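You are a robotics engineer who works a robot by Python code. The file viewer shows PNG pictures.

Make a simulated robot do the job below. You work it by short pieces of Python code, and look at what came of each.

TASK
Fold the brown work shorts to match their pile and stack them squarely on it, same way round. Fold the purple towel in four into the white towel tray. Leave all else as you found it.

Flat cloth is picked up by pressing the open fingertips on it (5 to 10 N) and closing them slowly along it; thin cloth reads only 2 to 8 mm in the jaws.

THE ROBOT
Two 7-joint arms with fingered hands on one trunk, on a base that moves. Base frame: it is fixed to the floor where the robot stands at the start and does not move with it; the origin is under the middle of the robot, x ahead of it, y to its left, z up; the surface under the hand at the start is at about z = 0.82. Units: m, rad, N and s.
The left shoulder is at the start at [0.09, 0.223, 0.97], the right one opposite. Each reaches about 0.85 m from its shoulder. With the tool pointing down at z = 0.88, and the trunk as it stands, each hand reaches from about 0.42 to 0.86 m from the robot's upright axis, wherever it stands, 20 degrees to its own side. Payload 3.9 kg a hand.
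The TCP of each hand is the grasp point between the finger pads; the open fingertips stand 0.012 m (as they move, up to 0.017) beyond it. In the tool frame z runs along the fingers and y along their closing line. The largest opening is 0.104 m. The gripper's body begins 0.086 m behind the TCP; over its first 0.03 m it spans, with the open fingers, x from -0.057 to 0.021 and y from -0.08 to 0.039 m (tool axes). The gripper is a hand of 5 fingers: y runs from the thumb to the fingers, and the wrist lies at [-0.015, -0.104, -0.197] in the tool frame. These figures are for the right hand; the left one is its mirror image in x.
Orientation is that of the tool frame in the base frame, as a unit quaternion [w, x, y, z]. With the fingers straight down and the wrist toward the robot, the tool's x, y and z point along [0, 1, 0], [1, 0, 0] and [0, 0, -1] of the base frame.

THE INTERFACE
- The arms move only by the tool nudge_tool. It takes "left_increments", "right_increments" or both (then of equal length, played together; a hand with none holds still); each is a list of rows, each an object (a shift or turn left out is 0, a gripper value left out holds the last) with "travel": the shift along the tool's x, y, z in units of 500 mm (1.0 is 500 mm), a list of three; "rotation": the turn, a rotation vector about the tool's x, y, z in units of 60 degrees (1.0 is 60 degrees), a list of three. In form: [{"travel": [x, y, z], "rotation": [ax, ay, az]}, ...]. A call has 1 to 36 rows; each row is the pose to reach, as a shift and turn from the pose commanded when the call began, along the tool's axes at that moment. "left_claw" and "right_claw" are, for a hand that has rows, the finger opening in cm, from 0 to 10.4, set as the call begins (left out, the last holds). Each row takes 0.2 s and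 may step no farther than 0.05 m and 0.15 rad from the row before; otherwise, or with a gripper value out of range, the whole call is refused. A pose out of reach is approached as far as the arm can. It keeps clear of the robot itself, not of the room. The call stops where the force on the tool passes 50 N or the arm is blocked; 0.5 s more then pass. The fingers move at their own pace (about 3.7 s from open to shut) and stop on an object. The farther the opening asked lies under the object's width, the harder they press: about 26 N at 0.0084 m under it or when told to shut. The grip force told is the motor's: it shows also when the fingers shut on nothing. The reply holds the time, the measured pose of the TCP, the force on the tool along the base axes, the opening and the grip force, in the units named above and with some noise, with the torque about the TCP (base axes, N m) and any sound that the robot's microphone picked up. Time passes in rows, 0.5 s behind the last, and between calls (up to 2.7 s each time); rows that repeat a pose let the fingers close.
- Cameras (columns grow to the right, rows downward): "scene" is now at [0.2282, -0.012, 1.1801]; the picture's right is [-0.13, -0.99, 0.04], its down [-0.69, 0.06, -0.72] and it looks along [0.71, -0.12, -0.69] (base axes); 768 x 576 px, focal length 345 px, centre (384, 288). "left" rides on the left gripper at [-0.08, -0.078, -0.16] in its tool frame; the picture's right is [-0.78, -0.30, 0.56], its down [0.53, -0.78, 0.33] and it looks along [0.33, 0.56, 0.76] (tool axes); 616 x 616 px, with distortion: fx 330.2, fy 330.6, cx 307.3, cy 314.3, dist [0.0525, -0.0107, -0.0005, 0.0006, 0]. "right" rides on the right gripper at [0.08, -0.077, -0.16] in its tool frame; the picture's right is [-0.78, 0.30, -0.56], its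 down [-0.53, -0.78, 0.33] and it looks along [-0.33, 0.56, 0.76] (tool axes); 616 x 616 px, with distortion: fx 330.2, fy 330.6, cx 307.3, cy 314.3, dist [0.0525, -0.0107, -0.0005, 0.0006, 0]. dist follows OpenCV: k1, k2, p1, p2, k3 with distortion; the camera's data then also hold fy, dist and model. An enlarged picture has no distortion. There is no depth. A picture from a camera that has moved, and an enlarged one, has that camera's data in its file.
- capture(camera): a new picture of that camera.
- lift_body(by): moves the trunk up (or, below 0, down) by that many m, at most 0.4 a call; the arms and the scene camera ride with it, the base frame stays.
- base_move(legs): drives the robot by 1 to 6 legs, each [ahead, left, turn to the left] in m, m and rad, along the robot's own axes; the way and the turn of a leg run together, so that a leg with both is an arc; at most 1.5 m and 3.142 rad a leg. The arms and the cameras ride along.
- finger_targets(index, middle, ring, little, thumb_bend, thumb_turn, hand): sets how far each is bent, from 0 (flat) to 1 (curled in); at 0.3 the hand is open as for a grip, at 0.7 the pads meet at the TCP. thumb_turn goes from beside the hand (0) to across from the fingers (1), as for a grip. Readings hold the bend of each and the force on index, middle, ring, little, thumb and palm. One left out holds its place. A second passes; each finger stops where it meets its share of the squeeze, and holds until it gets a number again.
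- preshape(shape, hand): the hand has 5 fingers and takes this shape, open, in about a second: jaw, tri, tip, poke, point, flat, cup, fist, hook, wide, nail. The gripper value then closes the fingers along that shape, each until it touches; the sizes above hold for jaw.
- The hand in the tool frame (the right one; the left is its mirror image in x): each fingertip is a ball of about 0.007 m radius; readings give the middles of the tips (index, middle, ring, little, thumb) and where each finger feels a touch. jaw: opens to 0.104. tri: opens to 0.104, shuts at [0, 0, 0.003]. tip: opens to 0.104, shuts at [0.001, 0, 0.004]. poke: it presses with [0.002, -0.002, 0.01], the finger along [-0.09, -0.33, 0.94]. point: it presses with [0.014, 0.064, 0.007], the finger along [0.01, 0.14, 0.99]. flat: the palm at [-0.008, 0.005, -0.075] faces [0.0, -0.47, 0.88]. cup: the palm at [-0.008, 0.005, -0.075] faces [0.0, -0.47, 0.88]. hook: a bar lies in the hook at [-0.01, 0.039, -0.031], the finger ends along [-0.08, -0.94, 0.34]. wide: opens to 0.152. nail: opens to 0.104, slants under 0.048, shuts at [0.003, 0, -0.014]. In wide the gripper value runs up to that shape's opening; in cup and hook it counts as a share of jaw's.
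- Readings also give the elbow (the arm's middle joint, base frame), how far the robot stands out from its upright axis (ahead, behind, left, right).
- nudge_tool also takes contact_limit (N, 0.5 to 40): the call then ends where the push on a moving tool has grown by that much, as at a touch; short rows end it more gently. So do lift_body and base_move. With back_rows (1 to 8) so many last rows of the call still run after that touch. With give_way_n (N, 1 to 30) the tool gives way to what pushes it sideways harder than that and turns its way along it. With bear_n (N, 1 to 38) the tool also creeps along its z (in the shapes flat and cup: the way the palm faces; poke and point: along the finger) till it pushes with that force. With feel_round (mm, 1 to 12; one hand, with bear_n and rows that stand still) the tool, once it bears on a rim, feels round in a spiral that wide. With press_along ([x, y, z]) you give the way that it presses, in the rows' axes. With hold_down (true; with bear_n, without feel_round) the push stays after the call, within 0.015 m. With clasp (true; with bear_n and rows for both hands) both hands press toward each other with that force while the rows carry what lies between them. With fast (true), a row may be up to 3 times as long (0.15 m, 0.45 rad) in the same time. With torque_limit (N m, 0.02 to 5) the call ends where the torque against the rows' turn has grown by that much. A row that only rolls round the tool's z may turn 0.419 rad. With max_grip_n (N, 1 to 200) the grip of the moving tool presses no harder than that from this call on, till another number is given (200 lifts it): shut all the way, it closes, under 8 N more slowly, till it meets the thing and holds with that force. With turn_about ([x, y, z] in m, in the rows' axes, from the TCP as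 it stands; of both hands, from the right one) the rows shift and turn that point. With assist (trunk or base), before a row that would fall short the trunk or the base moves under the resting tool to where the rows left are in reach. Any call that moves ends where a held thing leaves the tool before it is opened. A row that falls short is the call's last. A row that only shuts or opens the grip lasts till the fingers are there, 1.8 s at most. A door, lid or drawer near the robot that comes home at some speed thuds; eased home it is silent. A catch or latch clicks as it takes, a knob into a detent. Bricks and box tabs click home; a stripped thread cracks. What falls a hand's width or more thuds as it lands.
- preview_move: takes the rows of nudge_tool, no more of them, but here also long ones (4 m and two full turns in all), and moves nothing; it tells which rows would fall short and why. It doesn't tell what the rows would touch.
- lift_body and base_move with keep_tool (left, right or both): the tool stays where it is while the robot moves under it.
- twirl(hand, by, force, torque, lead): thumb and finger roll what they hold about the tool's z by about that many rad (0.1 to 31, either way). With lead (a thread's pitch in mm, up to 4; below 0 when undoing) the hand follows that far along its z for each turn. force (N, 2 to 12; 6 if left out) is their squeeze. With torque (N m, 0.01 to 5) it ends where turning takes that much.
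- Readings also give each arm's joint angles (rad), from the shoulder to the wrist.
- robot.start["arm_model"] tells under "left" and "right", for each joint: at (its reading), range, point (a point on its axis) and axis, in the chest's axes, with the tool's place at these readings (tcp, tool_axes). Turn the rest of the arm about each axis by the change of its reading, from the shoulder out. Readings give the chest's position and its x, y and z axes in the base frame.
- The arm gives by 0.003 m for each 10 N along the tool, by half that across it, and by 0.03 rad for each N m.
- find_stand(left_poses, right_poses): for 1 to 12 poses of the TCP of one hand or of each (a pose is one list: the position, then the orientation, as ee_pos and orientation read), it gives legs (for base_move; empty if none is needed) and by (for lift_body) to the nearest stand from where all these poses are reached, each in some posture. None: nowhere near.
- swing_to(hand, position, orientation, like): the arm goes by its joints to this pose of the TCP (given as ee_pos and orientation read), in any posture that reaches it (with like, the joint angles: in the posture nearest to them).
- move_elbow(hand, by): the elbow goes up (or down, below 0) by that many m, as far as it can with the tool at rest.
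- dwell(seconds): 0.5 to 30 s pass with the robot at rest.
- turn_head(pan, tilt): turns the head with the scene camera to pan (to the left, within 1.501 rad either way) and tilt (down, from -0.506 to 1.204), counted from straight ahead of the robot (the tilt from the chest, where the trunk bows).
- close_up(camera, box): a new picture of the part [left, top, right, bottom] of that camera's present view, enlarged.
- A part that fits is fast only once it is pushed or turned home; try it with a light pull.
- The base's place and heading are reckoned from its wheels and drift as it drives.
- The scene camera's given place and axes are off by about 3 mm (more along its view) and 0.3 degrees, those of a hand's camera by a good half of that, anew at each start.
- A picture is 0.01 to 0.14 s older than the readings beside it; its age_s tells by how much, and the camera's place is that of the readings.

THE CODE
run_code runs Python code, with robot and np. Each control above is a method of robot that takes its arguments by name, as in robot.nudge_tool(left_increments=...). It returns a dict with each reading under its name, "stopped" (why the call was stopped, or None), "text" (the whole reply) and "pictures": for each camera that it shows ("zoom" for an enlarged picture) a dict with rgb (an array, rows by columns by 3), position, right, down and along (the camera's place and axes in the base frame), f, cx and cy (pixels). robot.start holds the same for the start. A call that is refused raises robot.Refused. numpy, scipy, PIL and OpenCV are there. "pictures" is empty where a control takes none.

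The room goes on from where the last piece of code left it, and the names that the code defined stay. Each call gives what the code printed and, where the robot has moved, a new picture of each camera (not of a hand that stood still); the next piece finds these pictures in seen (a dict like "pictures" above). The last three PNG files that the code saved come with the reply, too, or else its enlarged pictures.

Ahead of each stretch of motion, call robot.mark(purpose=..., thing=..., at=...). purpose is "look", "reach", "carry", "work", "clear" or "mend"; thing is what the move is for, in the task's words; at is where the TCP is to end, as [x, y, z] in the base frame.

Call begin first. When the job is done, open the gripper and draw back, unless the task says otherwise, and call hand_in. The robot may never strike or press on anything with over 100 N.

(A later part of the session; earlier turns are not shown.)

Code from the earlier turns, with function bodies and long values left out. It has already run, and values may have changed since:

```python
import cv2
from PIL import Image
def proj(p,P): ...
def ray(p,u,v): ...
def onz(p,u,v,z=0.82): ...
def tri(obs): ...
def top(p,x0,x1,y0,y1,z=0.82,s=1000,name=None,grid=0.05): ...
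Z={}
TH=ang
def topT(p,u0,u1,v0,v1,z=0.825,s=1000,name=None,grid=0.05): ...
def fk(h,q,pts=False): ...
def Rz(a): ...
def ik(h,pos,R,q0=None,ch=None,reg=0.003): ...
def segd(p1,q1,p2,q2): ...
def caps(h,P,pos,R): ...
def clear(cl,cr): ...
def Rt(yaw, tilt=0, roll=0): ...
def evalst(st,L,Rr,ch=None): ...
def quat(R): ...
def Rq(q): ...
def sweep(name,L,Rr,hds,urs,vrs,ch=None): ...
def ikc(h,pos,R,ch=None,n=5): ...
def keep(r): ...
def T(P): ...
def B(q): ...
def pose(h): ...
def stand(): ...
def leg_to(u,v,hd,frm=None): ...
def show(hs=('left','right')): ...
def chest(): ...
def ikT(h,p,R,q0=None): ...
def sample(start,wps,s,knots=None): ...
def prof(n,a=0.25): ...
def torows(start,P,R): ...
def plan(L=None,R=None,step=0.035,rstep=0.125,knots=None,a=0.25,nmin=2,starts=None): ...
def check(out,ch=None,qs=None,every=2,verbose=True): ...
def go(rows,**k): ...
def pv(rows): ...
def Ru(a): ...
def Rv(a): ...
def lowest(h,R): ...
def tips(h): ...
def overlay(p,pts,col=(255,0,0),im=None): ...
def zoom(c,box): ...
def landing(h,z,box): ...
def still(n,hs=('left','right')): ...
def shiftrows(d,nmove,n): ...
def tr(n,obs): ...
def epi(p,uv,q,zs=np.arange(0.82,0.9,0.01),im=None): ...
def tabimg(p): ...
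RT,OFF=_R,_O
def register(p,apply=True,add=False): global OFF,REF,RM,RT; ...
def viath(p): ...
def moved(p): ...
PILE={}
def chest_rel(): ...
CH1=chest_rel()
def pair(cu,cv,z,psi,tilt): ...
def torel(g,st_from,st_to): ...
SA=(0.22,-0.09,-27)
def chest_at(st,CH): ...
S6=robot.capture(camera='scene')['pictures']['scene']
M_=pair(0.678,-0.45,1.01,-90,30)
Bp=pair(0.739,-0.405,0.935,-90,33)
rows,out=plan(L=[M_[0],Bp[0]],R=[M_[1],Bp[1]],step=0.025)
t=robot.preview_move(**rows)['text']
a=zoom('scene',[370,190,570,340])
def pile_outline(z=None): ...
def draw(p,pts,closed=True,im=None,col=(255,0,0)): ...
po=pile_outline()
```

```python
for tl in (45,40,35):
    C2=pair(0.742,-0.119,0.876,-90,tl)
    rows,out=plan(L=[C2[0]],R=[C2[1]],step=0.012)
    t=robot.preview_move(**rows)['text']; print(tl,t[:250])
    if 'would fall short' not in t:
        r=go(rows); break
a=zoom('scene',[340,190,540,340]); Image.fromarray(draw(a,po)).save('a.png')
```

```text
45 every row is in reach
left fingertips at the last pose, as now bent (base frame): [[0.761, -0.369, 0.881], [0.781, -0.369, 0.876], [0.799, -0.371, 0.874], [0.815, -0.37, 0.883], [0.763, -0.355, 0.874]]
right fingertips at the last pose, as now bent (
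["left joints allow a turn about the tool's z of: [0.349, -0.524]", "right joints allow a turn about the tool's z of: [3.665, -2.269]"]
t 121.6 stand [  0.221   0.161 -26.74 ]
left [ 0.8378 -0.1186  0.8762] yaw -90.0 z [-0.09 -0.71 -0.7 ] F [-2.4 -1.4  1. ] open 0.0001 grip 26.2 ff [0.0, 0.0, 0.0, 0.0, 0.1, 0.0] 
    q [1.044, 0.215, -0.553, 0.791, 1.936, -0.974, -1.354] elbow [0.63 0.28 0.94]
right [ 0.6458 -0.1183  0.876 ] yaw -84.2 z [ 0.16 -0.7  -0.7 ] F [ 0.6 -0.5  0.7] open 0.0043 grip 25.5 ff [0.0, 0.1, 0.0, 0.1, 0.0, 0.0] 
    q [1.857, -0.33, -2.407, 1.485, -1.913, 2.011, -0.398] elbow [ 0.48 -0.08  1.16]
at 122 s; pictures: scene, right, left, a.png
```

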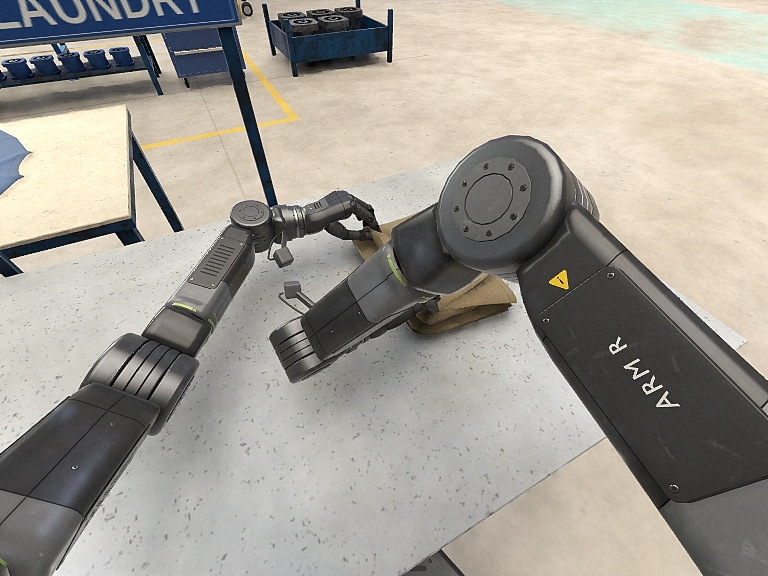

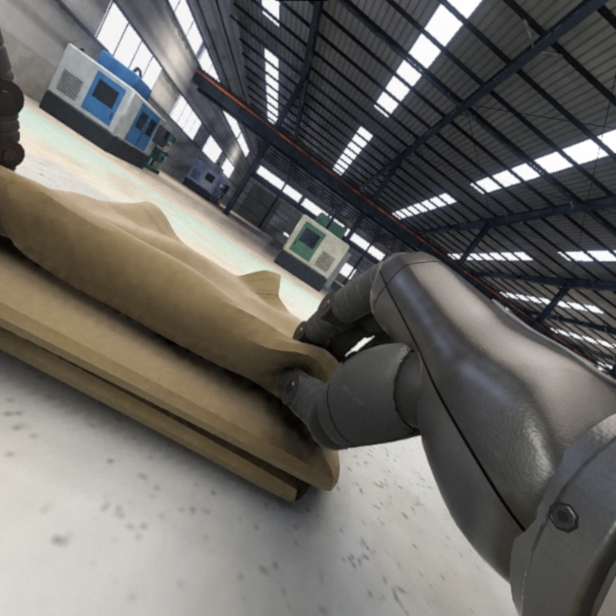

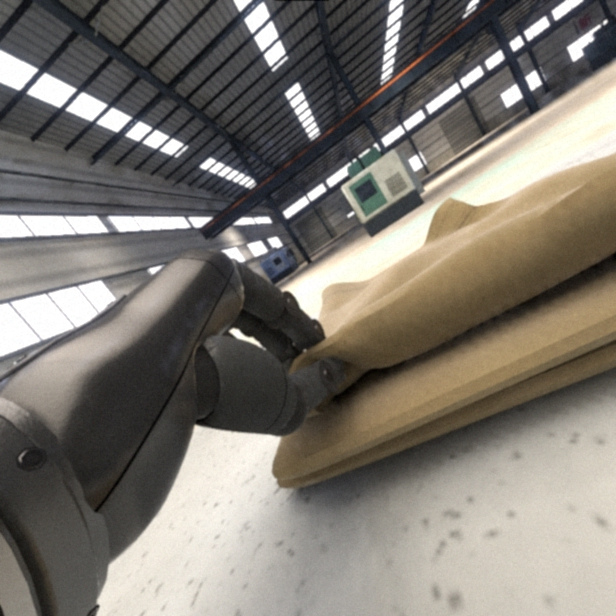

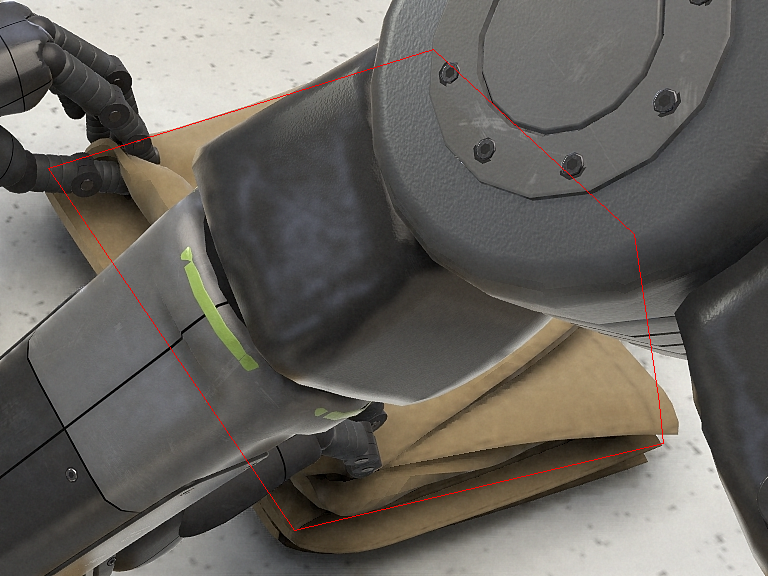

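```python
a=zoom('left',[300,170,520,390]); b=zoom('right',[90,150,320,380])
Image.fromarray(np.hstack([a['rgb'],b['rgb']])).save('a.png')
tr('waist far',[(seen['left'],325,287),(seen['right'],148,203)]); tr('waist near',[(seen['left'],451,198),(seen['right'],277,273)])
```

```text
waist far [ 0.846  -0.3491  0.885 ] [array([1.4, 2.1]), array([ 1.3, -2.5])]
waist near [ 0.6829 -0.3229  0.8991] [array([0.4, 0.8]), array([ 0.4, -0.6])]
at 122 s; pictures: a.png
```

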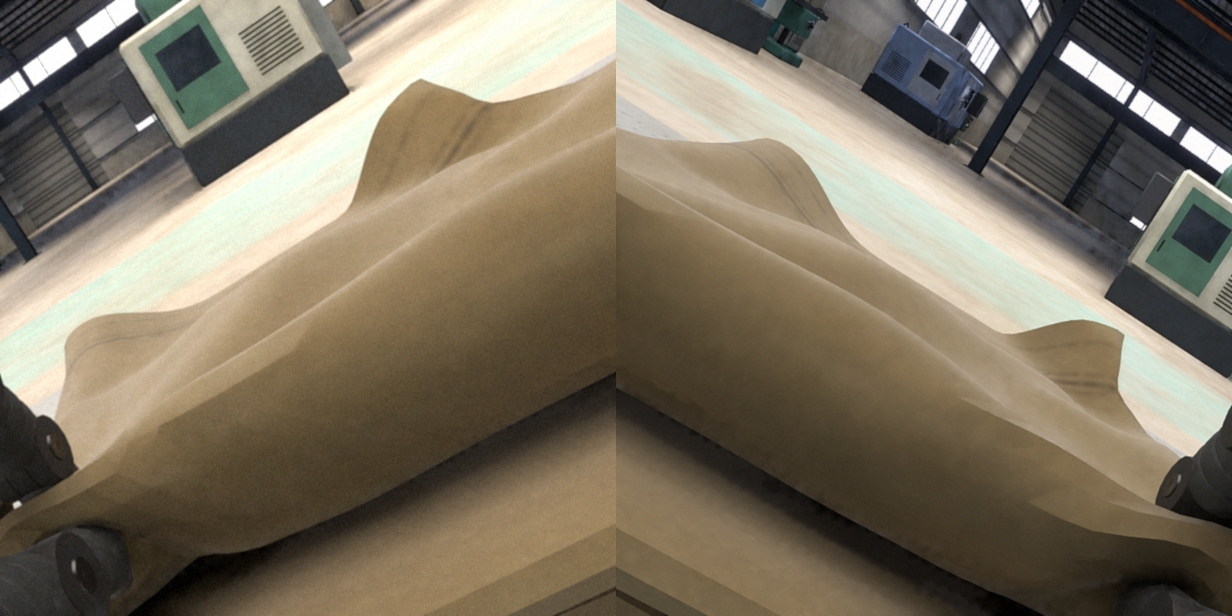

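```python
robot.mark(purpose='clear',thing='brown work shorts',at=B([0.75,0.12,1.0]).tolist())
pl,Rl=pose('left'); pr,Rr=pose('right')
W1=pair(0.742,-0.112,0.879,-90,44); W2=pair(0.742,-0.07,0.895,-90,33)
rows,out=plan(L=[W1[0],W2[0]],R=[W1[1],W2[1]],knots=[0,0.55,1],nmin=10,a=0.1)
t=robot.preview_move(**rows)['text']; print(t[:250])
if 'would fall short' not in t:
    r=go(rows,left_claw=3.0,right_claw=3.0)
```

```text
every row is in reach
left fingertips at the last pose, as now bent (base frame): [[0.775, -0.324, 0.898], [0.795, -0.323, 0.894], [0.814, -0.324, 0.893], [0.83, -0.325, 0.903], [0.778, -0.309, 0.893]]
right fingertips at the last pose, as now bent (
["left joints allow a turn about the tool's z of: [0.524, -2.618]", "right joints allow a turn about the tool's z of: [3.665, -2.269]"]
t 124.0 stand [  0.221   0.161 -26.74 ]
left [ 0.8383 -0.0692  0.895 ] yaw -90.1 z [-0.08 -0.54 -0.84] F [-1.4 -0.9  0.4] open 0.0295 grip 0.0 ff [0.1, 0.0, 0.0, 0.0, 0.1, 0.1] 
    q [1.091, 0.387, -0.689, 1.026, 1.78, -1.002, -1.005] elbow [0.65 0.32 0.96]
right [ 0.6458 -0.0702  0.8952] yaw -85.5 z [ 0.16 -0.54 -0.83] F [0.2 0.1 0. ] open 0.0298 grip 0.0 ff [0.1, 0.0, 0.0, 0.1, 0.0, 0.1] 
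    q [1.899, -0.278, -2.189, 1.527, -1.869, 2.012, -0.412] elbow [ 0.47 -0.1   1.18]
at 124 s; pictures: scene, right, left
```

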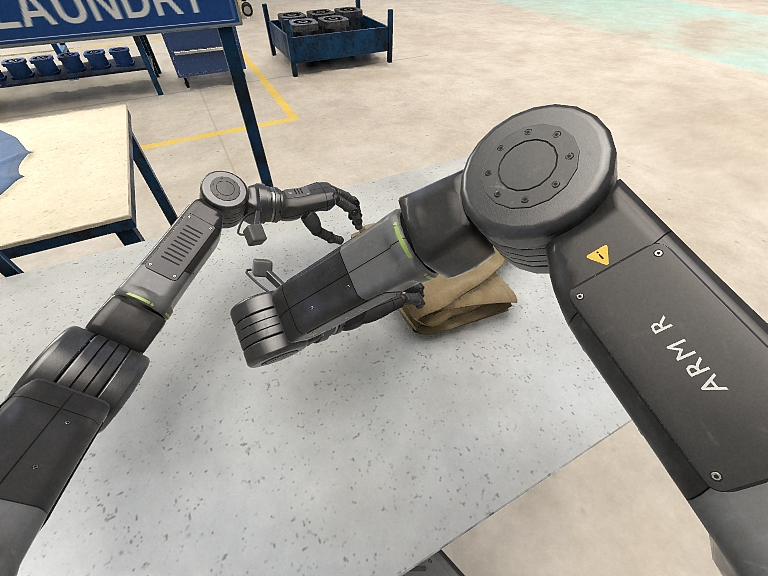

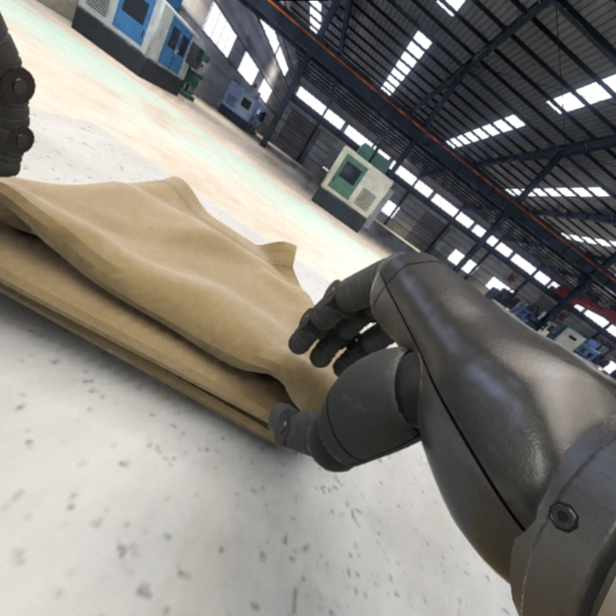

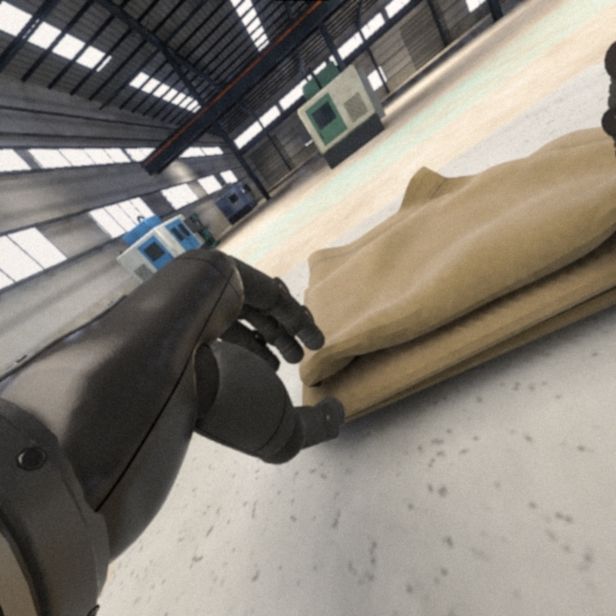

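```python
def bpose(x,y,z,yaw=0,tilt=0,roll=0,st=None):
    return torel((np.array([x,y,z]),Rt(yaw,tilt,roll)),(0,0,0),st or stand())
pl,Rl=pose('left'); pr,Rr=pose('right')
Lw=[(pl+[-0.02,0.05,0.08],Rt(-80,20)),bpose(0.52,0.33,1.03,-15)]
Rw=[(pr+[-0.04,-0.01,0.09],Rt(-72,20,5)),bpose(0.43,-0.36,1.03,0)]
rows,out=plan(L=Lw,R=Rw,knots=[0,0.3,1]); check(out)
t=robot.preview_move(**rows)['text']; print(t[:250])
if 'would fall short' not in t:
    r=go(rows)
    S8=robot.capture(camera='scene')['pictures']['scene']; register(S8,add=True)
    a=zoom('scene',[340,190,560,355]); Image.fromarray(draw(a,po)).save('a.png'); topT(a,0.5,0.98,-0.45,0.0,z=0.862,s=1800,name='b.png'); Z['st1']=a
```

```text
rows 23 short {'left': np.float64(0.0), 'right': np.float64(0.0)} clear -0.003 elbow z 0.96 {'left': array([ 1.33,  1.08, -0.77,  1.78,  1.3 , -1.49,  0.32]), 'right': array([ 2.46,  1.45, -2.03,  2.11, -1.72,  1.29, -2.46])}
every row is in reach
left fingertips at the last pose, as now bent (base frame): [[0.878, -0.058, 1.025], [0.893, -0.049, 1.025], [0.908, -0.041, 1.029], [0.921, -0.034, 1.041], [0.86, -0.016, 1.026]]
right fingertips at the last pose, as now bent (
["left joints allow a turn about the tool's z of: [1.92, -2.967]", "right joints allow a turn about the tool's z of: [5.585, -0.349]"]
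t 129.9 stand [  0.221   0.161 -26.74 ]
left [0.8346 0.2207 1.0287] yaw -41.8 z [-0. -0. -1.] F [-0.2 -0.1 -0.1] open 0.0295 grip 0.1 ff [0.1, 0.0, 0.0, 0.1, 0.0, 0.1] 
    q [1.37, 1.101, -0.829, 1.782, 1.323, -1.454, 0.318] elbow [0.63 0.53 1.08]
right [ 0.4444 -0.3549  1.029 ] yaw -26.7 z [-0.    0.01 -1.  ] F [ 0.4 -0.1  0. ] open 0.0298 grip 0.2 ff [0.1, 0.0, 0.1, 0.0, 0.1, 0.0] 
    q [2.45, 1.442, -2.026, 2.105, -1.71, 1.293, -2.461] elbow [ 0.05 -0.36  1.15]
register: du,dv (mm) [-0. -0.] deg 0.00 score 0.54 n 40000
at 130 s; pictures: scene, right, left, a.png, b.png
```

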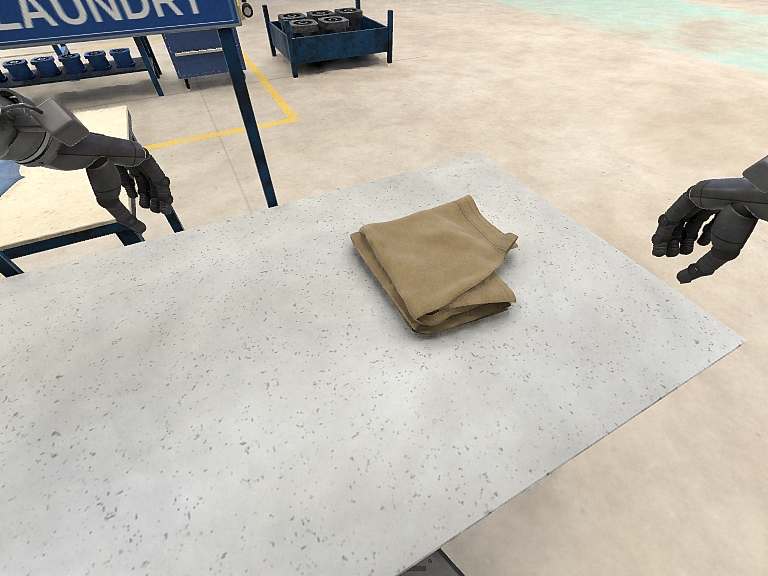

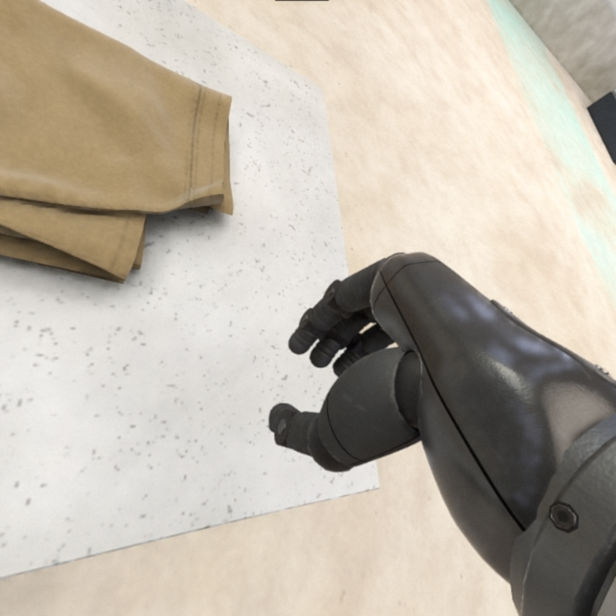

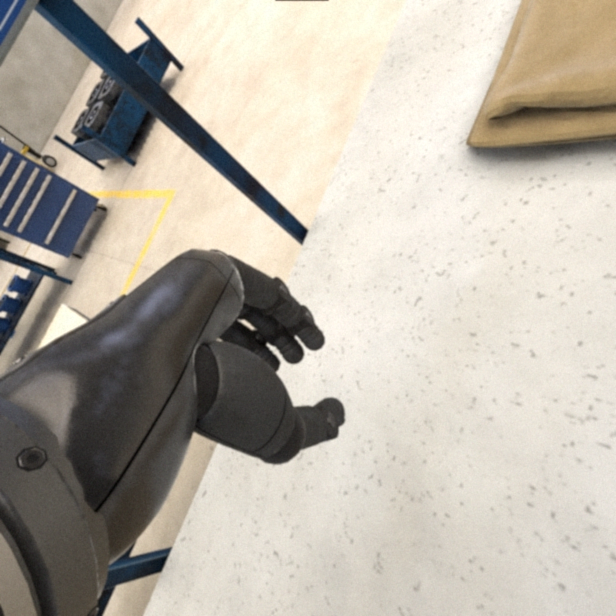

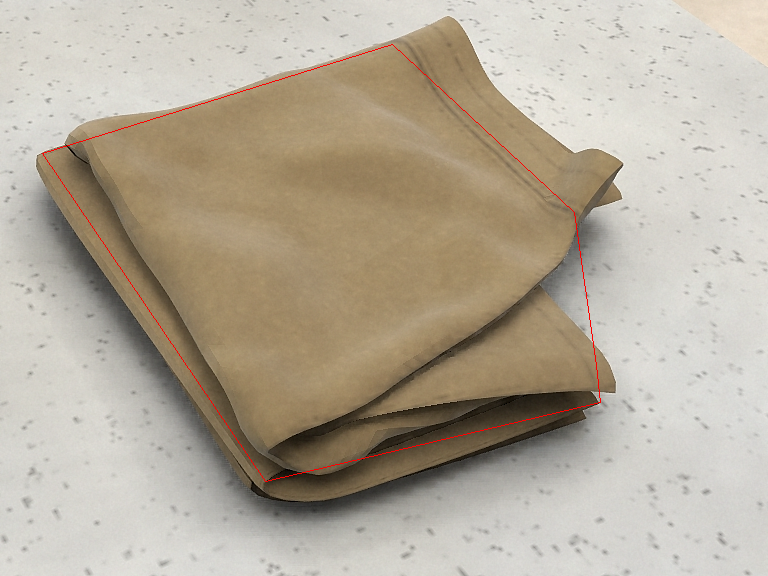

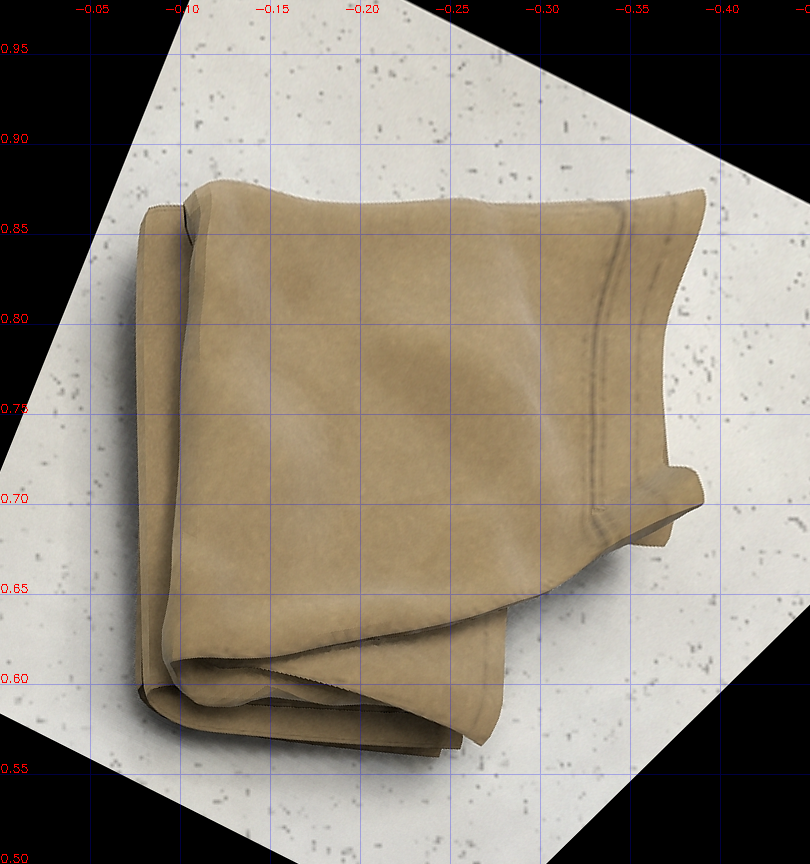

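```python
b=zoom('right',[0,40,270,310]); c=zoom('left',[440,0,616,176]); a=Z['st1']
Image.fromarray(np.hstack([b['rgb'],c['rgb']])).save('a.png')
tr('waist far',[(a,450,16),(seen['right'],232,97)]); tr('waist near low',[(a,621,199),(seen['right'],232,214)]); tr('waist near top',[(a,622,164),(seen['right'],223,203)])
tr('hem',[(a,615,392),(seen['right'],123,281)]); tr('fold far',[(a,66,142),(seen['left'],490,118)]); tr('pile fold far',[(a,37,158),(seen['left'],468,143)])
```

```text
waist far [ 0.8607 -0.3791  0.8741] [array([ 0. , -1.2]), array([-0.2,  0.6])]
waist near low [ 0.6923 -0.3885  0.8432] [array([-0.6, -2.3]), array([-0.3,  1.1])]
waist near top [ 0.6776 -0.3632  0.8838] [array([2., 7.]), array([ 1. , -3.5])]
hem [ 0.5691 -0.2738  0.8537] [array([0.9, 1.5]), array([ 0.1, -0.9])]
fold far [ 0.8573 -0.0994  0.8724] [array([ 0.6, -1.8]), array([0.3, 1. ])]
pile fold far [ 0.8793 -0.089   0.8498] [array([ 1.5, -4.3]), array([0.8, 2.3])]
at 130 s; pictures: a.png
```

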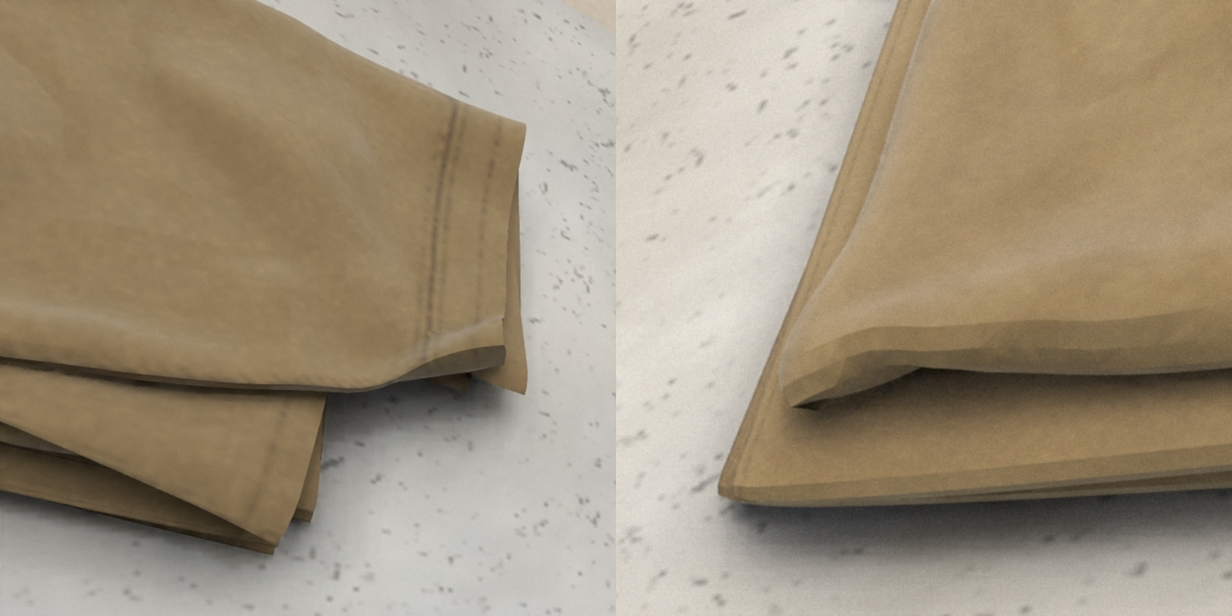

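```python
robot.mark(purpose='reach',thing='purple towel',at=B([0.55,0.85,0.9]).tolist())
r=keep(robot.base_move(legs=[leg_to(0.12,0.84,0)]))
S9=robot.capture(camera='scene')['pictures']['scene']; register(S9,add=True); show()
topT(S9,0.3,1.15,0.3,1.4,z=0.83,s=1100,name='a.png');
```

```text
register: du,dv (mm) [  8.7 -12.5] deg -0.48 score 0.36 n 40000
t 134.2 stand [0.127 0.864 0.91 ]
left [0.6413 1.1962 1.0286] yaw -14.3 z [ 0. -0. -1.] F [-0.2 -0.3 -0.1] open 0.0295 grip 0.0 ff [0.0, 0.0, 0.0, 0.0, 0.0, 0.1] 
    q [1.37, 1.101, -0.829, 1.782, 1.323, -1.454, 0.318] elbow [0.31 1.37 1.08]
right [0.5619 0.5052 1.0292] yaw 0.8 z [-0.01  0.01 -1.  ] F [ 0.3  0.3 -0.1] open 0.0298 grip 0.2 ff [0.1, 0.0, 0.1, 0.1, 0.1, 0.0] 
    q [2.45, 1.442, -2.026, 2.105, -1.71, 1.293, -2.461] elbow [0.22 0.32 1.15]
at 134 s; pictures: scene, right, left, a.png
```

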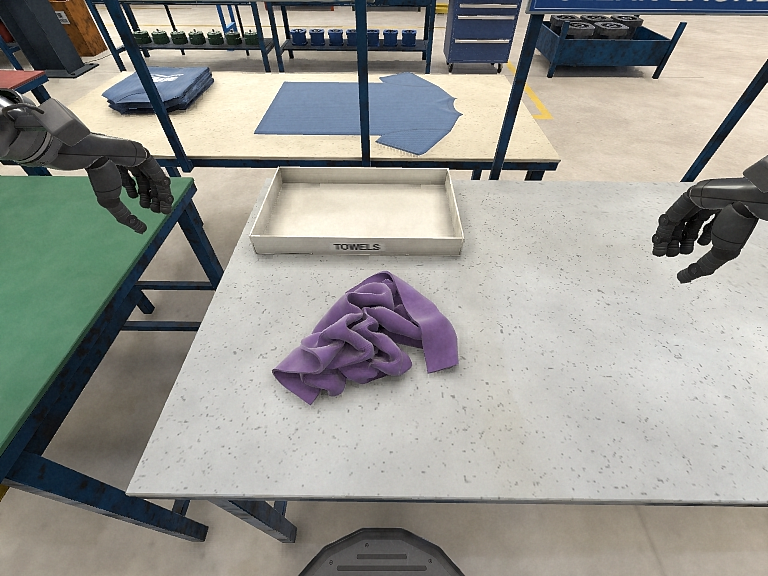

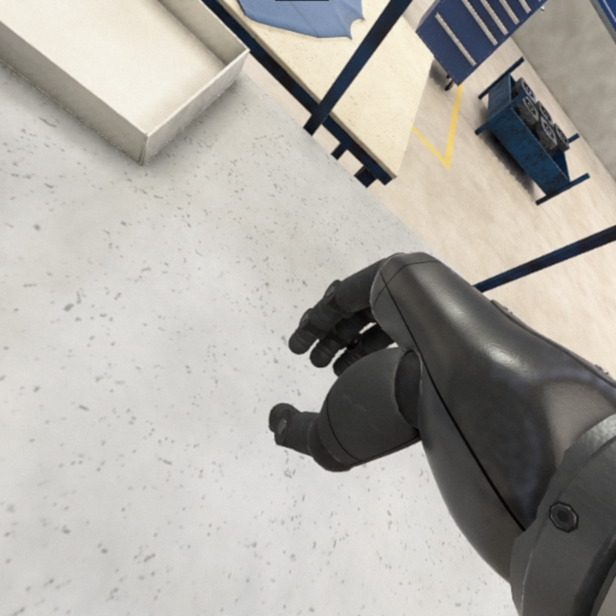

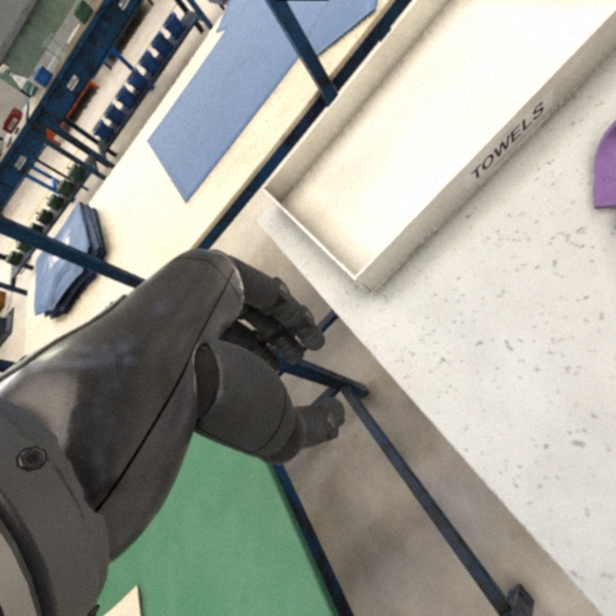

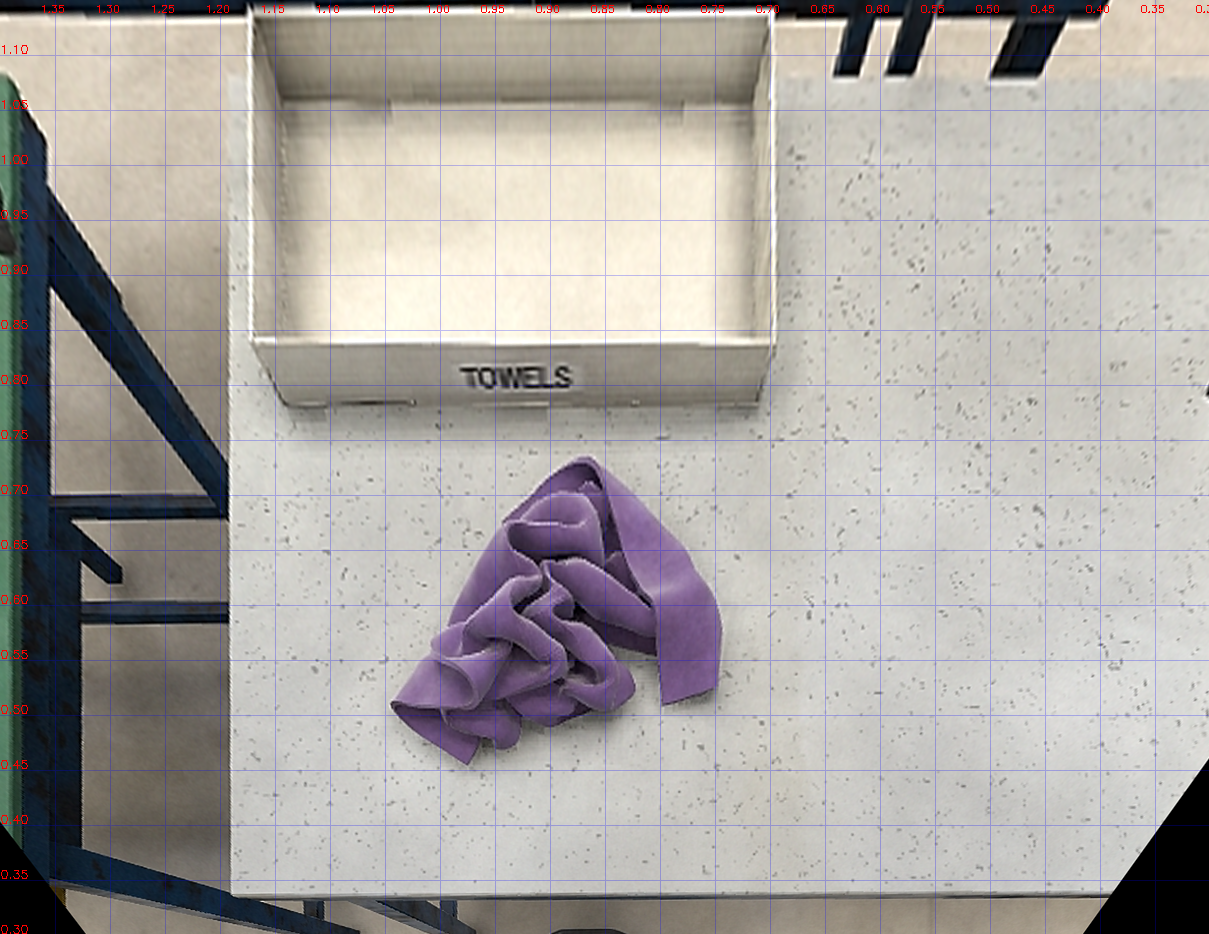

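```python
Z['t0']=zoom('scene',[262,255,472,413]); Z['t1']=zoom('scene',[262,320,382,410]); Z['t2']=zoom('scene',[340,262,470,382])
```

```text
at 134 s; pictures: 162_zoom.png, 163_zoom.png, 164_zoom.png
```

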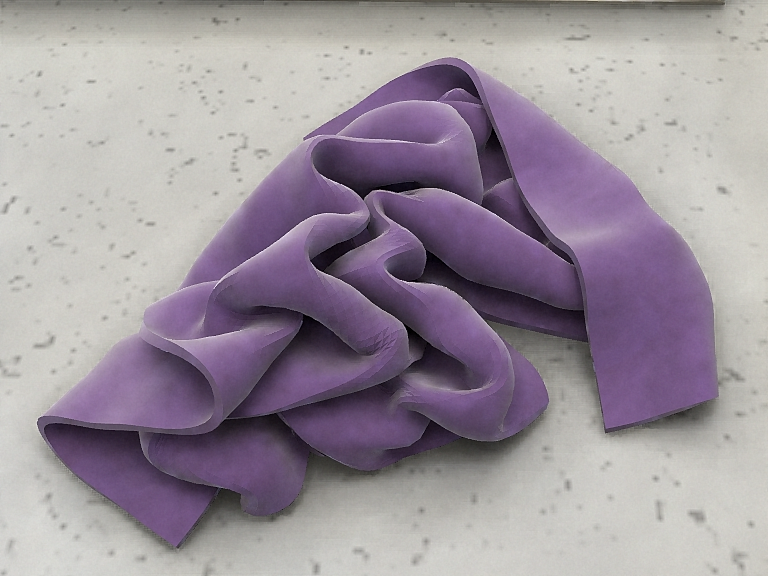

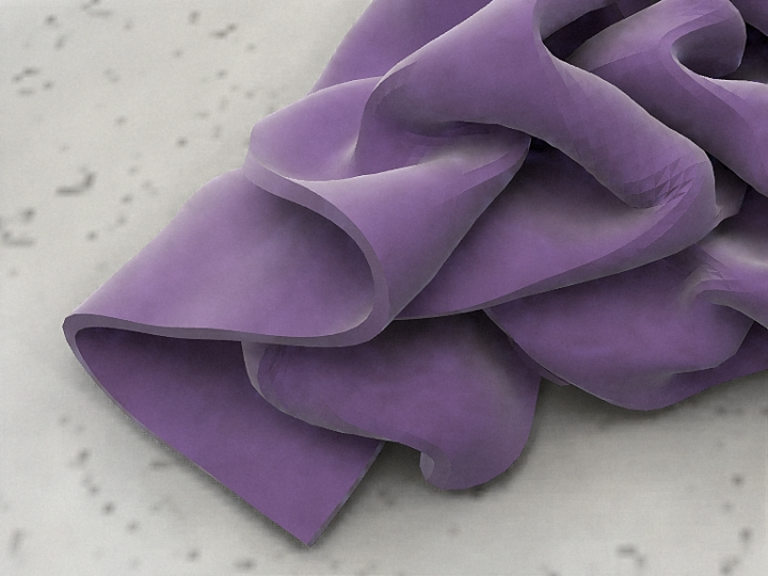

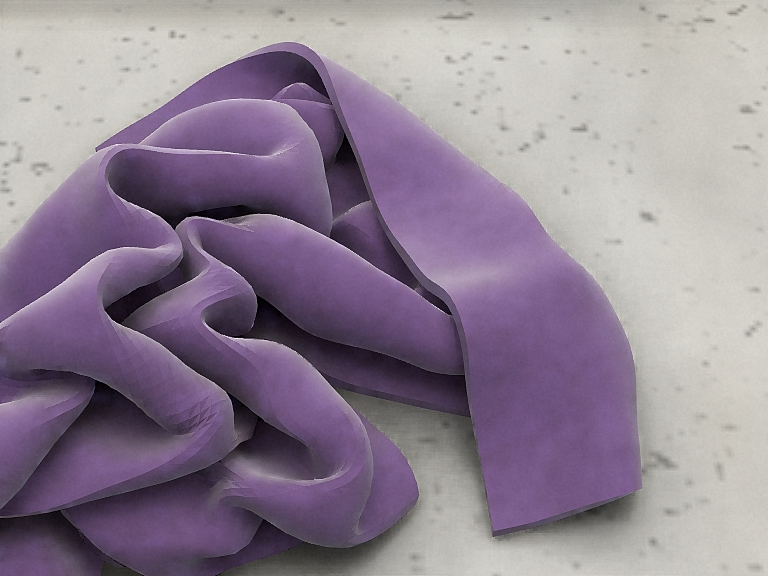

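```python
t0=Z['t0']
for n,q,zs in [('C1',(605,431),(0.825,0.835)),('C1 long',(717,398),(0.83,)),('C1 short',(588,340),(0.835,)),('under edge',(585,338),(0.823,)),('C3',(177,548),(0.825,)),('C3 long',(219,489),(0.825,)),('C3 short',(75,475),(0.825,)),('C2',(303,137),(0.825,))]:
    print(n,[T(onz(t0,*q,z)) for z in zs])
tL=Z['towL']
# the earlier left-hand picture, taken with drift (0, 0.008)
def moved2(p,off):
    q=dict(p); M=RT@Rz(TH).T; q['position']=M@(p['position']-Rz(TH)@np.array(off))+OFF
    for k in('right','down','along'): q[k]=M@p[k]
    return q
tL=moved2(tL,[0,0.008,0])
tr('C1',[(t0,605,431),(tL,435,430)]); tr('C3',[(t0,177,548),(tL,133,555)]); tr('C1 long',[(t0,717,398),(tL,538,377)]); tr('apex',[(t0,455,58),(tL,393,78)]); tr('left fold',[(t0,38,420),(tL,63,470)])
for ur in (0.127,0.08,0.04):
    for yl,yr in((10,-35),(-20,-35),(-37,-50)):
        o=evalst((ur,0.864,0.9),([0.475,0.98,0.835],Rt(yl)),([0.525,0.785,0.835],Rt(yr)),CH1); print(ur,yl,yr,round(o['lefte'],3),round(o['righte'],3),round(o['clear'],3),np.round(o['left'],2),np.round(o['right'],2))
```

```text
C1 [array([0.511 , 0.7973, 0.825 ]), array([0.5057, 0.7986, 0.835 ])]
C1 long [array([0.5251, 0.7474, 0.83  ])]
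C1 short [array([0.5509, 0.8032, 0.835 ])]
under edge [array([0.5594, 0.803 , 0.823 ])]
C3 [array([0.4558, 0.9761, 0.825 ])]
C3 long [array([0.4817, 0.9624, 0.825 ])]
C3 short [array([0.4871, 1.0246, 0.825 ])]
C2 [array([0.6792, 0.9446, 0.825 ])]
C1 [0.5157 0.7961 0.8171] [array([ 0.3, -0.9]), array([-0.2,  0.9])]
C3 [0.4588 0.978  0.817 ] [array([-0.2,  1. ]), array([ 0.1, -0.7])]
C1 long [0.5299 0.7455 0.8237] [array([ 0.7, -2.4]), array([-0.7,  2.8])]
apex [0.7174 0.8649 0.8472] [array([ 0.2, -0.6]), array([-0.1,  0.7])]
left fold [0.5063 1.0418 0.8375] [array([ 0.1, -0.4]), array([-0.1,  0.3])]
0.127 10 -35 0.0 0.0 -0.026 [ 1.56  0.63 -1.86  2.45  0.67 -1.7   2.03] [ 1.55  0.4  -1.77  2.15 -2.23  1.9  -0.79]
0.127 -20 -35 0.0 0.0 0.024 [ 1.51  0.87 -1.81  2.48  0.59 -1.28  1.41] [ 1.55  0.4  -1.77  2.15 -2.23  1.9  -0.79]
0.127 -37 -50 0.0 0.0 0.044 [ 1.51  0.97 -1.79  2.43  0.71 -1.02  1.03] [ 1.56  0.33 -1.77  2.05 -2.08  1.98 -0.55]
0.08 10 -35 0.0 0.0 -0.026 [ 1.59  0.65 -1.84  2.31  0.7  -1.59  1.91] [ 1.55  0.41 -1.75  2.   -2.26  1.82 -0.92]
0.08 -20 -35 0.0 0.0 0.024 [ 1.55  0.85 -1.8   2.33  0.67 -1.18  1.32] [ 1.55  0.41 -1.75  2.   -2.26  1.82 -0.92]
0.08 -37 -50 0.0 0.0 0.044 [ 1.56  0.93 -1.79  2.28  0.82 -0.93  0.93] [ 1.55  0.34 -1.73  1.9  -2.14  1.92 -0.71]
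0.04 10 -35 0.0 0.0 -0.026 [ 1.6   0.64 -1.82  2.18  0.73 -1.5   1.82] [ 1.56  0.4  -1.73  1.86 -2.27  1.75 -1.03]
0.04 -20 -35 0.0 0.0 0.024 [ 1.57  0.82 -1.78  2.19  0.74 -1.1   1.24] [ 1.56  0.4  -1.73  1.86 -2.27  1.75 -1.03]
0.04 -37 -50 0.0 0.0 0.044 [ 1.58  0.88 -1.78  2.14  0.91 -0.88  0.83] [ 1.56  0.32 -1.72  1.76 -2.17  1.86 -0.83]
at 134 s; pictures: none, as the robot has not moved
```

```python
hL=(np.array([0.47,0.985,0.895]),Rt(-25)); hR=(np.array([0.52,0.785,0.885]),Rt(-38))
rows,out=plan(L=[([0.53,1.06,0.97],Rt(-20)),hL],R=[([0.53,0.70,0.96],Rt(-25)),hR],knots=[0,0.6,1]); check(out)
t=robot.preview_move(**rows)['text']; print(t[:250])
if 'would fall short' not in t:
    r=go(rows,left_claw=3.5,right_claw=3.5)
    a,pa=landing('left',0.825,[250,280,470,500]); b,pb=landing('right',0.825,[150,280,370,500])
    Image.fromarray(np.hstack([a,b])).save('a.png')
```

```text
rows 15 short {'left': np.float64(0.015), 'right': np.float64(0.0)} clear 0.032 elbow z 1.01 {'left': array([ 1.1 ,  0.87, -1.07,  2.48,  0.87, -1.53,  0.97]), 'right': array([ 1.99,  0.29, -2.  ,  2.16, -1.87,  1.65, -0.61])}
left hand would fall short: row 14, 15 (row 14: joint 4 at its end (1 is at the shoulder); short by 0.012 m and 0.0 rad; the last pose is in reach with the trunk moved by 0.05 m; with assist the robot looks for a place from which the rows are in reac
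at 134 s; pictures: scene
```

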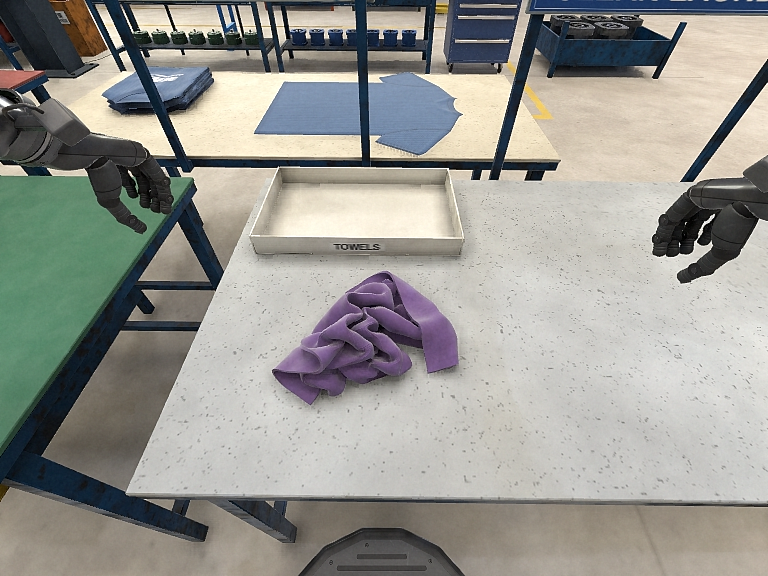

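```python
r=keep(robot.base_move(legs=[leg_to(0.04,0.86,0.9)]))
register(robot.capture(camera='scene')['pictures']['scene'])
rows,out=plan(L=[([0.50,1.06,0.97],Rt(-20)),hL],R=[([0.51,0.70,0.96],Rt(-25)),hR],knots=[0,0.6,1]); check(out)
t=robot.preview_move(**rows)['text']; print(t[:250])
if 'would fall short' not in t:
    r=go(rows,left_claw=3.5,right_claw=3.5)
    a,pa=landing('left',0.825,[250,280,470,500]); b,pb=landing('right',0.825,[150,280,370,500])
    Image.fromarray(np.hstack([a,b])).save('a.png')
```

```text
register: du,dv (mm) [ 0.1 -0.6] deg 0.12 score 0.39 n 40000
rows 15 short {'left': np.float64(0.0), 'right': np.float64(0.0)} clear 0.032 elbow z 1.01 {'left': array([ 1.15,  0.83, -1.06,  2.22,  0.9 , -1.4 ,  0.78]), 'right': array([ 1.96,  0.29, -2.02,  1.86, -1.91,  1.55, -0.88])}
every row is in reach
left fingertips at the last pose, as now bent (base frame): [[0.76, 0.798, 0.891], [0.771, 0.81, 0.891], [0.783, 0.822, 0.895], [0.794, 0.833, 0.907], [0.73, 0.832, 0.892]]
right fingertips at the last pose, as now bent (base fr
["left joints allow a turn about the tool's z of: [3.665, -1.396]", "right joints allow a turn about the tool's z of: [4.538, -1.571]"]
t 140.1 stand [0.04  0.854 1.09 ]
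left [0.4703 0.9858 0.8956] yaw -24.7 z [-0.  0. -1.] F [-0.3  0.2  0.2] open 0.034 grip 0.0 ff [0.0, 0.0, 0.0, 0.1, 0.0, 0.0] 
    q [1.157, 0.831, -1.065, 2.227, 0.906, -1.414, 0.799] elbow [0.27 1.31 1.01]
right [0.5202 0.7849 0.885 ] yaw -37.8 z [-0. -0. -1.] F [0.4 0.2 0.1] open 0.0347 grip 0.1 ff [0.0, 0.0, 0.0, 0.1, 0.0, 0.0] 
    q [1.972, 0.291, -2.028, 1.871, -1.899, 1.541, -0.871] elbow [0.38 0.56 1.21]
at 140 s; pictures: scene, right, left, a.png
```

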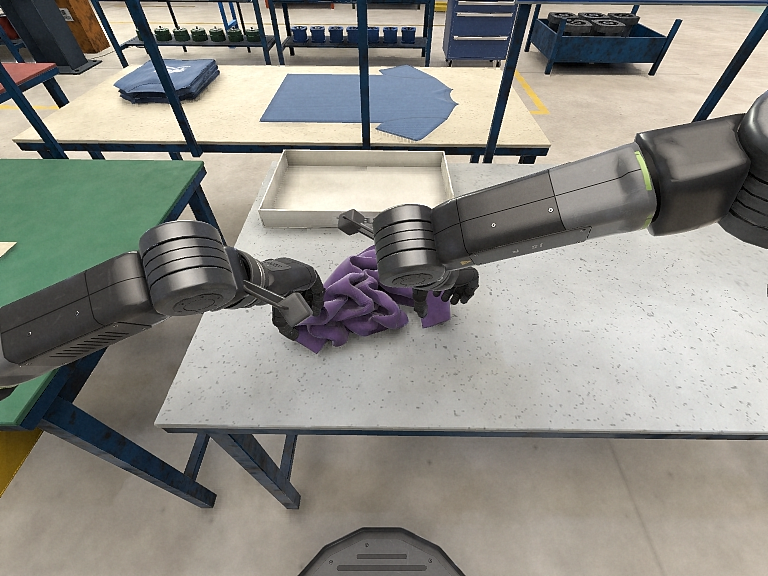

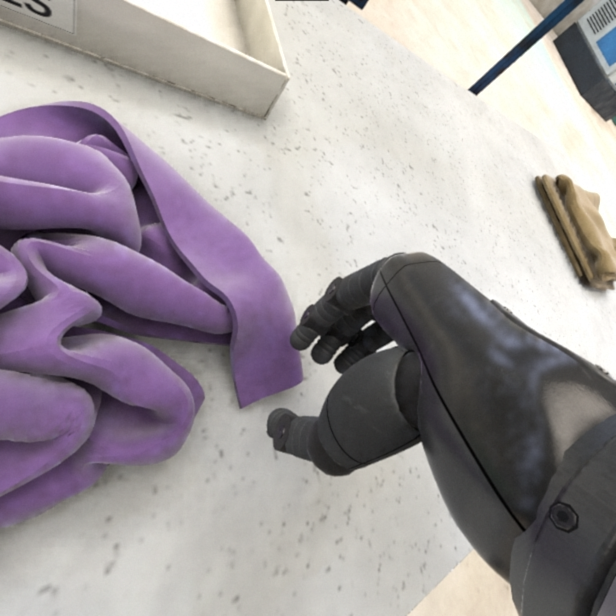

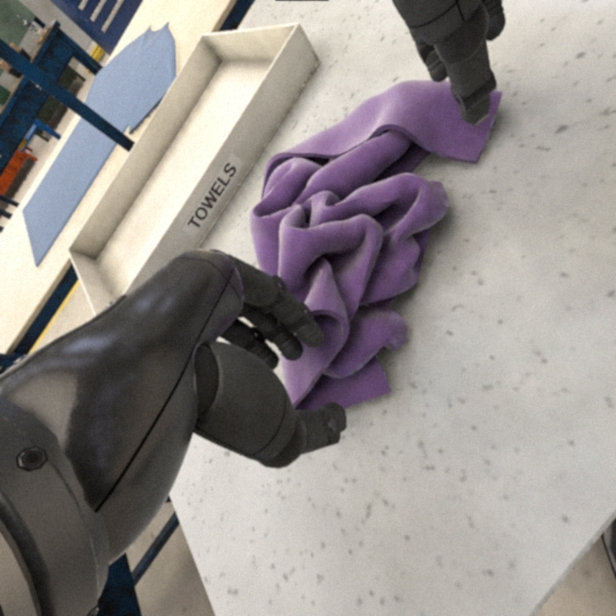

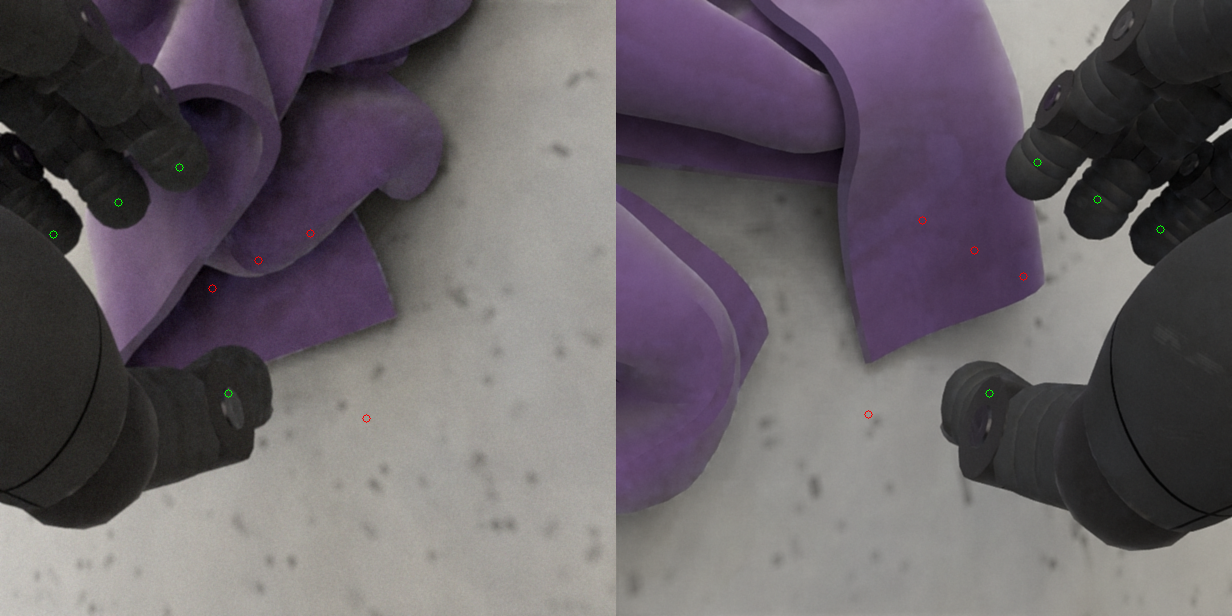

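```python
RLc=Rt(-32); RRc=Rt(-33)
gL=np.array([0.478,0.985,0.839]); eL=np.array([0.455,0.9995,0.84]); gR=np.array([0.527,0.789,0.842])
rows,out=plan(L=[(eL+[0,0,0.012],RLc),(eL+[0.004,-0.0025,0],RLc),(gL,RLc)],R=[(gR+[-0.002,0,0.022],RRc),(gR+[0,0,0.013],RRc),(gR,RRc)],knots=[0,0.42,0.6,1],step=0.012); check(out)
t=robot.preview_move(**rows)['text']; print(t[:150])
if 'would fall short' not in t:
    r=go(rows,left_claw=4.3,right_claw=4.3)
    a,pa=landing('left',0.825,[250,280,470,500]); b,pb=landing('right',0.825,[170,280,390,500])
    Image.fromarray(np.hstack([a,b])).save('a.png')
```

```text
rows 14 short {'left': np.float64(0.0), 'right': np.float64(0.0)} clear 0.034 elbow z 0.99 {'left': array([ 1.05,  0.85, -1.13,  2.14,  0.86, -1.21,  0.62]), 'right': array([ 1.89,  0.28, -2.09,  1.84, -2.02,  1.45, -0.89])}
every row is in reach
left fingertips at the last pose, as now bent (base frame): [[0.766, 0.792, 0.834], [0.779, 0.802, 0.834], [0.792, 0.813, 0.838]
["left joints allow a turn about the tool's z of: [3.665, -1.396]", "right joints allow a turn about the tool's z of: [4.538, -1.396]"]
t 143.3 stand [0.04  0.854 1.09 ]
left [0.4782 0.9852 0.8395] yaw -32.5 z [ 0.01  0.   -1.  ] F [-1.4  0.9  3.1] open 0.0426 grip 0.1 ff [0.0, 0.0, 0.0, 0.0, 0.0, 0.1] 
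    q [1.044, 0.852, -1.114, 2.143, 0.852, -1.211, 0.614] elbow [0.26 1.32 0.99]
right [0.5268 0.7888 0.8433] yaw -33.1 z [ 0.01 -0.   -1.  ] F [1.  0.5 1.8] open 0.0428 grip 0.0 ff [0.1, 0.0, 0.0, 0.1, 0.1, 0.0] 
    q [1.895, 0.278, -2.084, 1.852, -2.025, 1.461, -0.881] elbow [0.39 0.57 1.18]
at 143 s; pictures: scene, right, left, a.png
```

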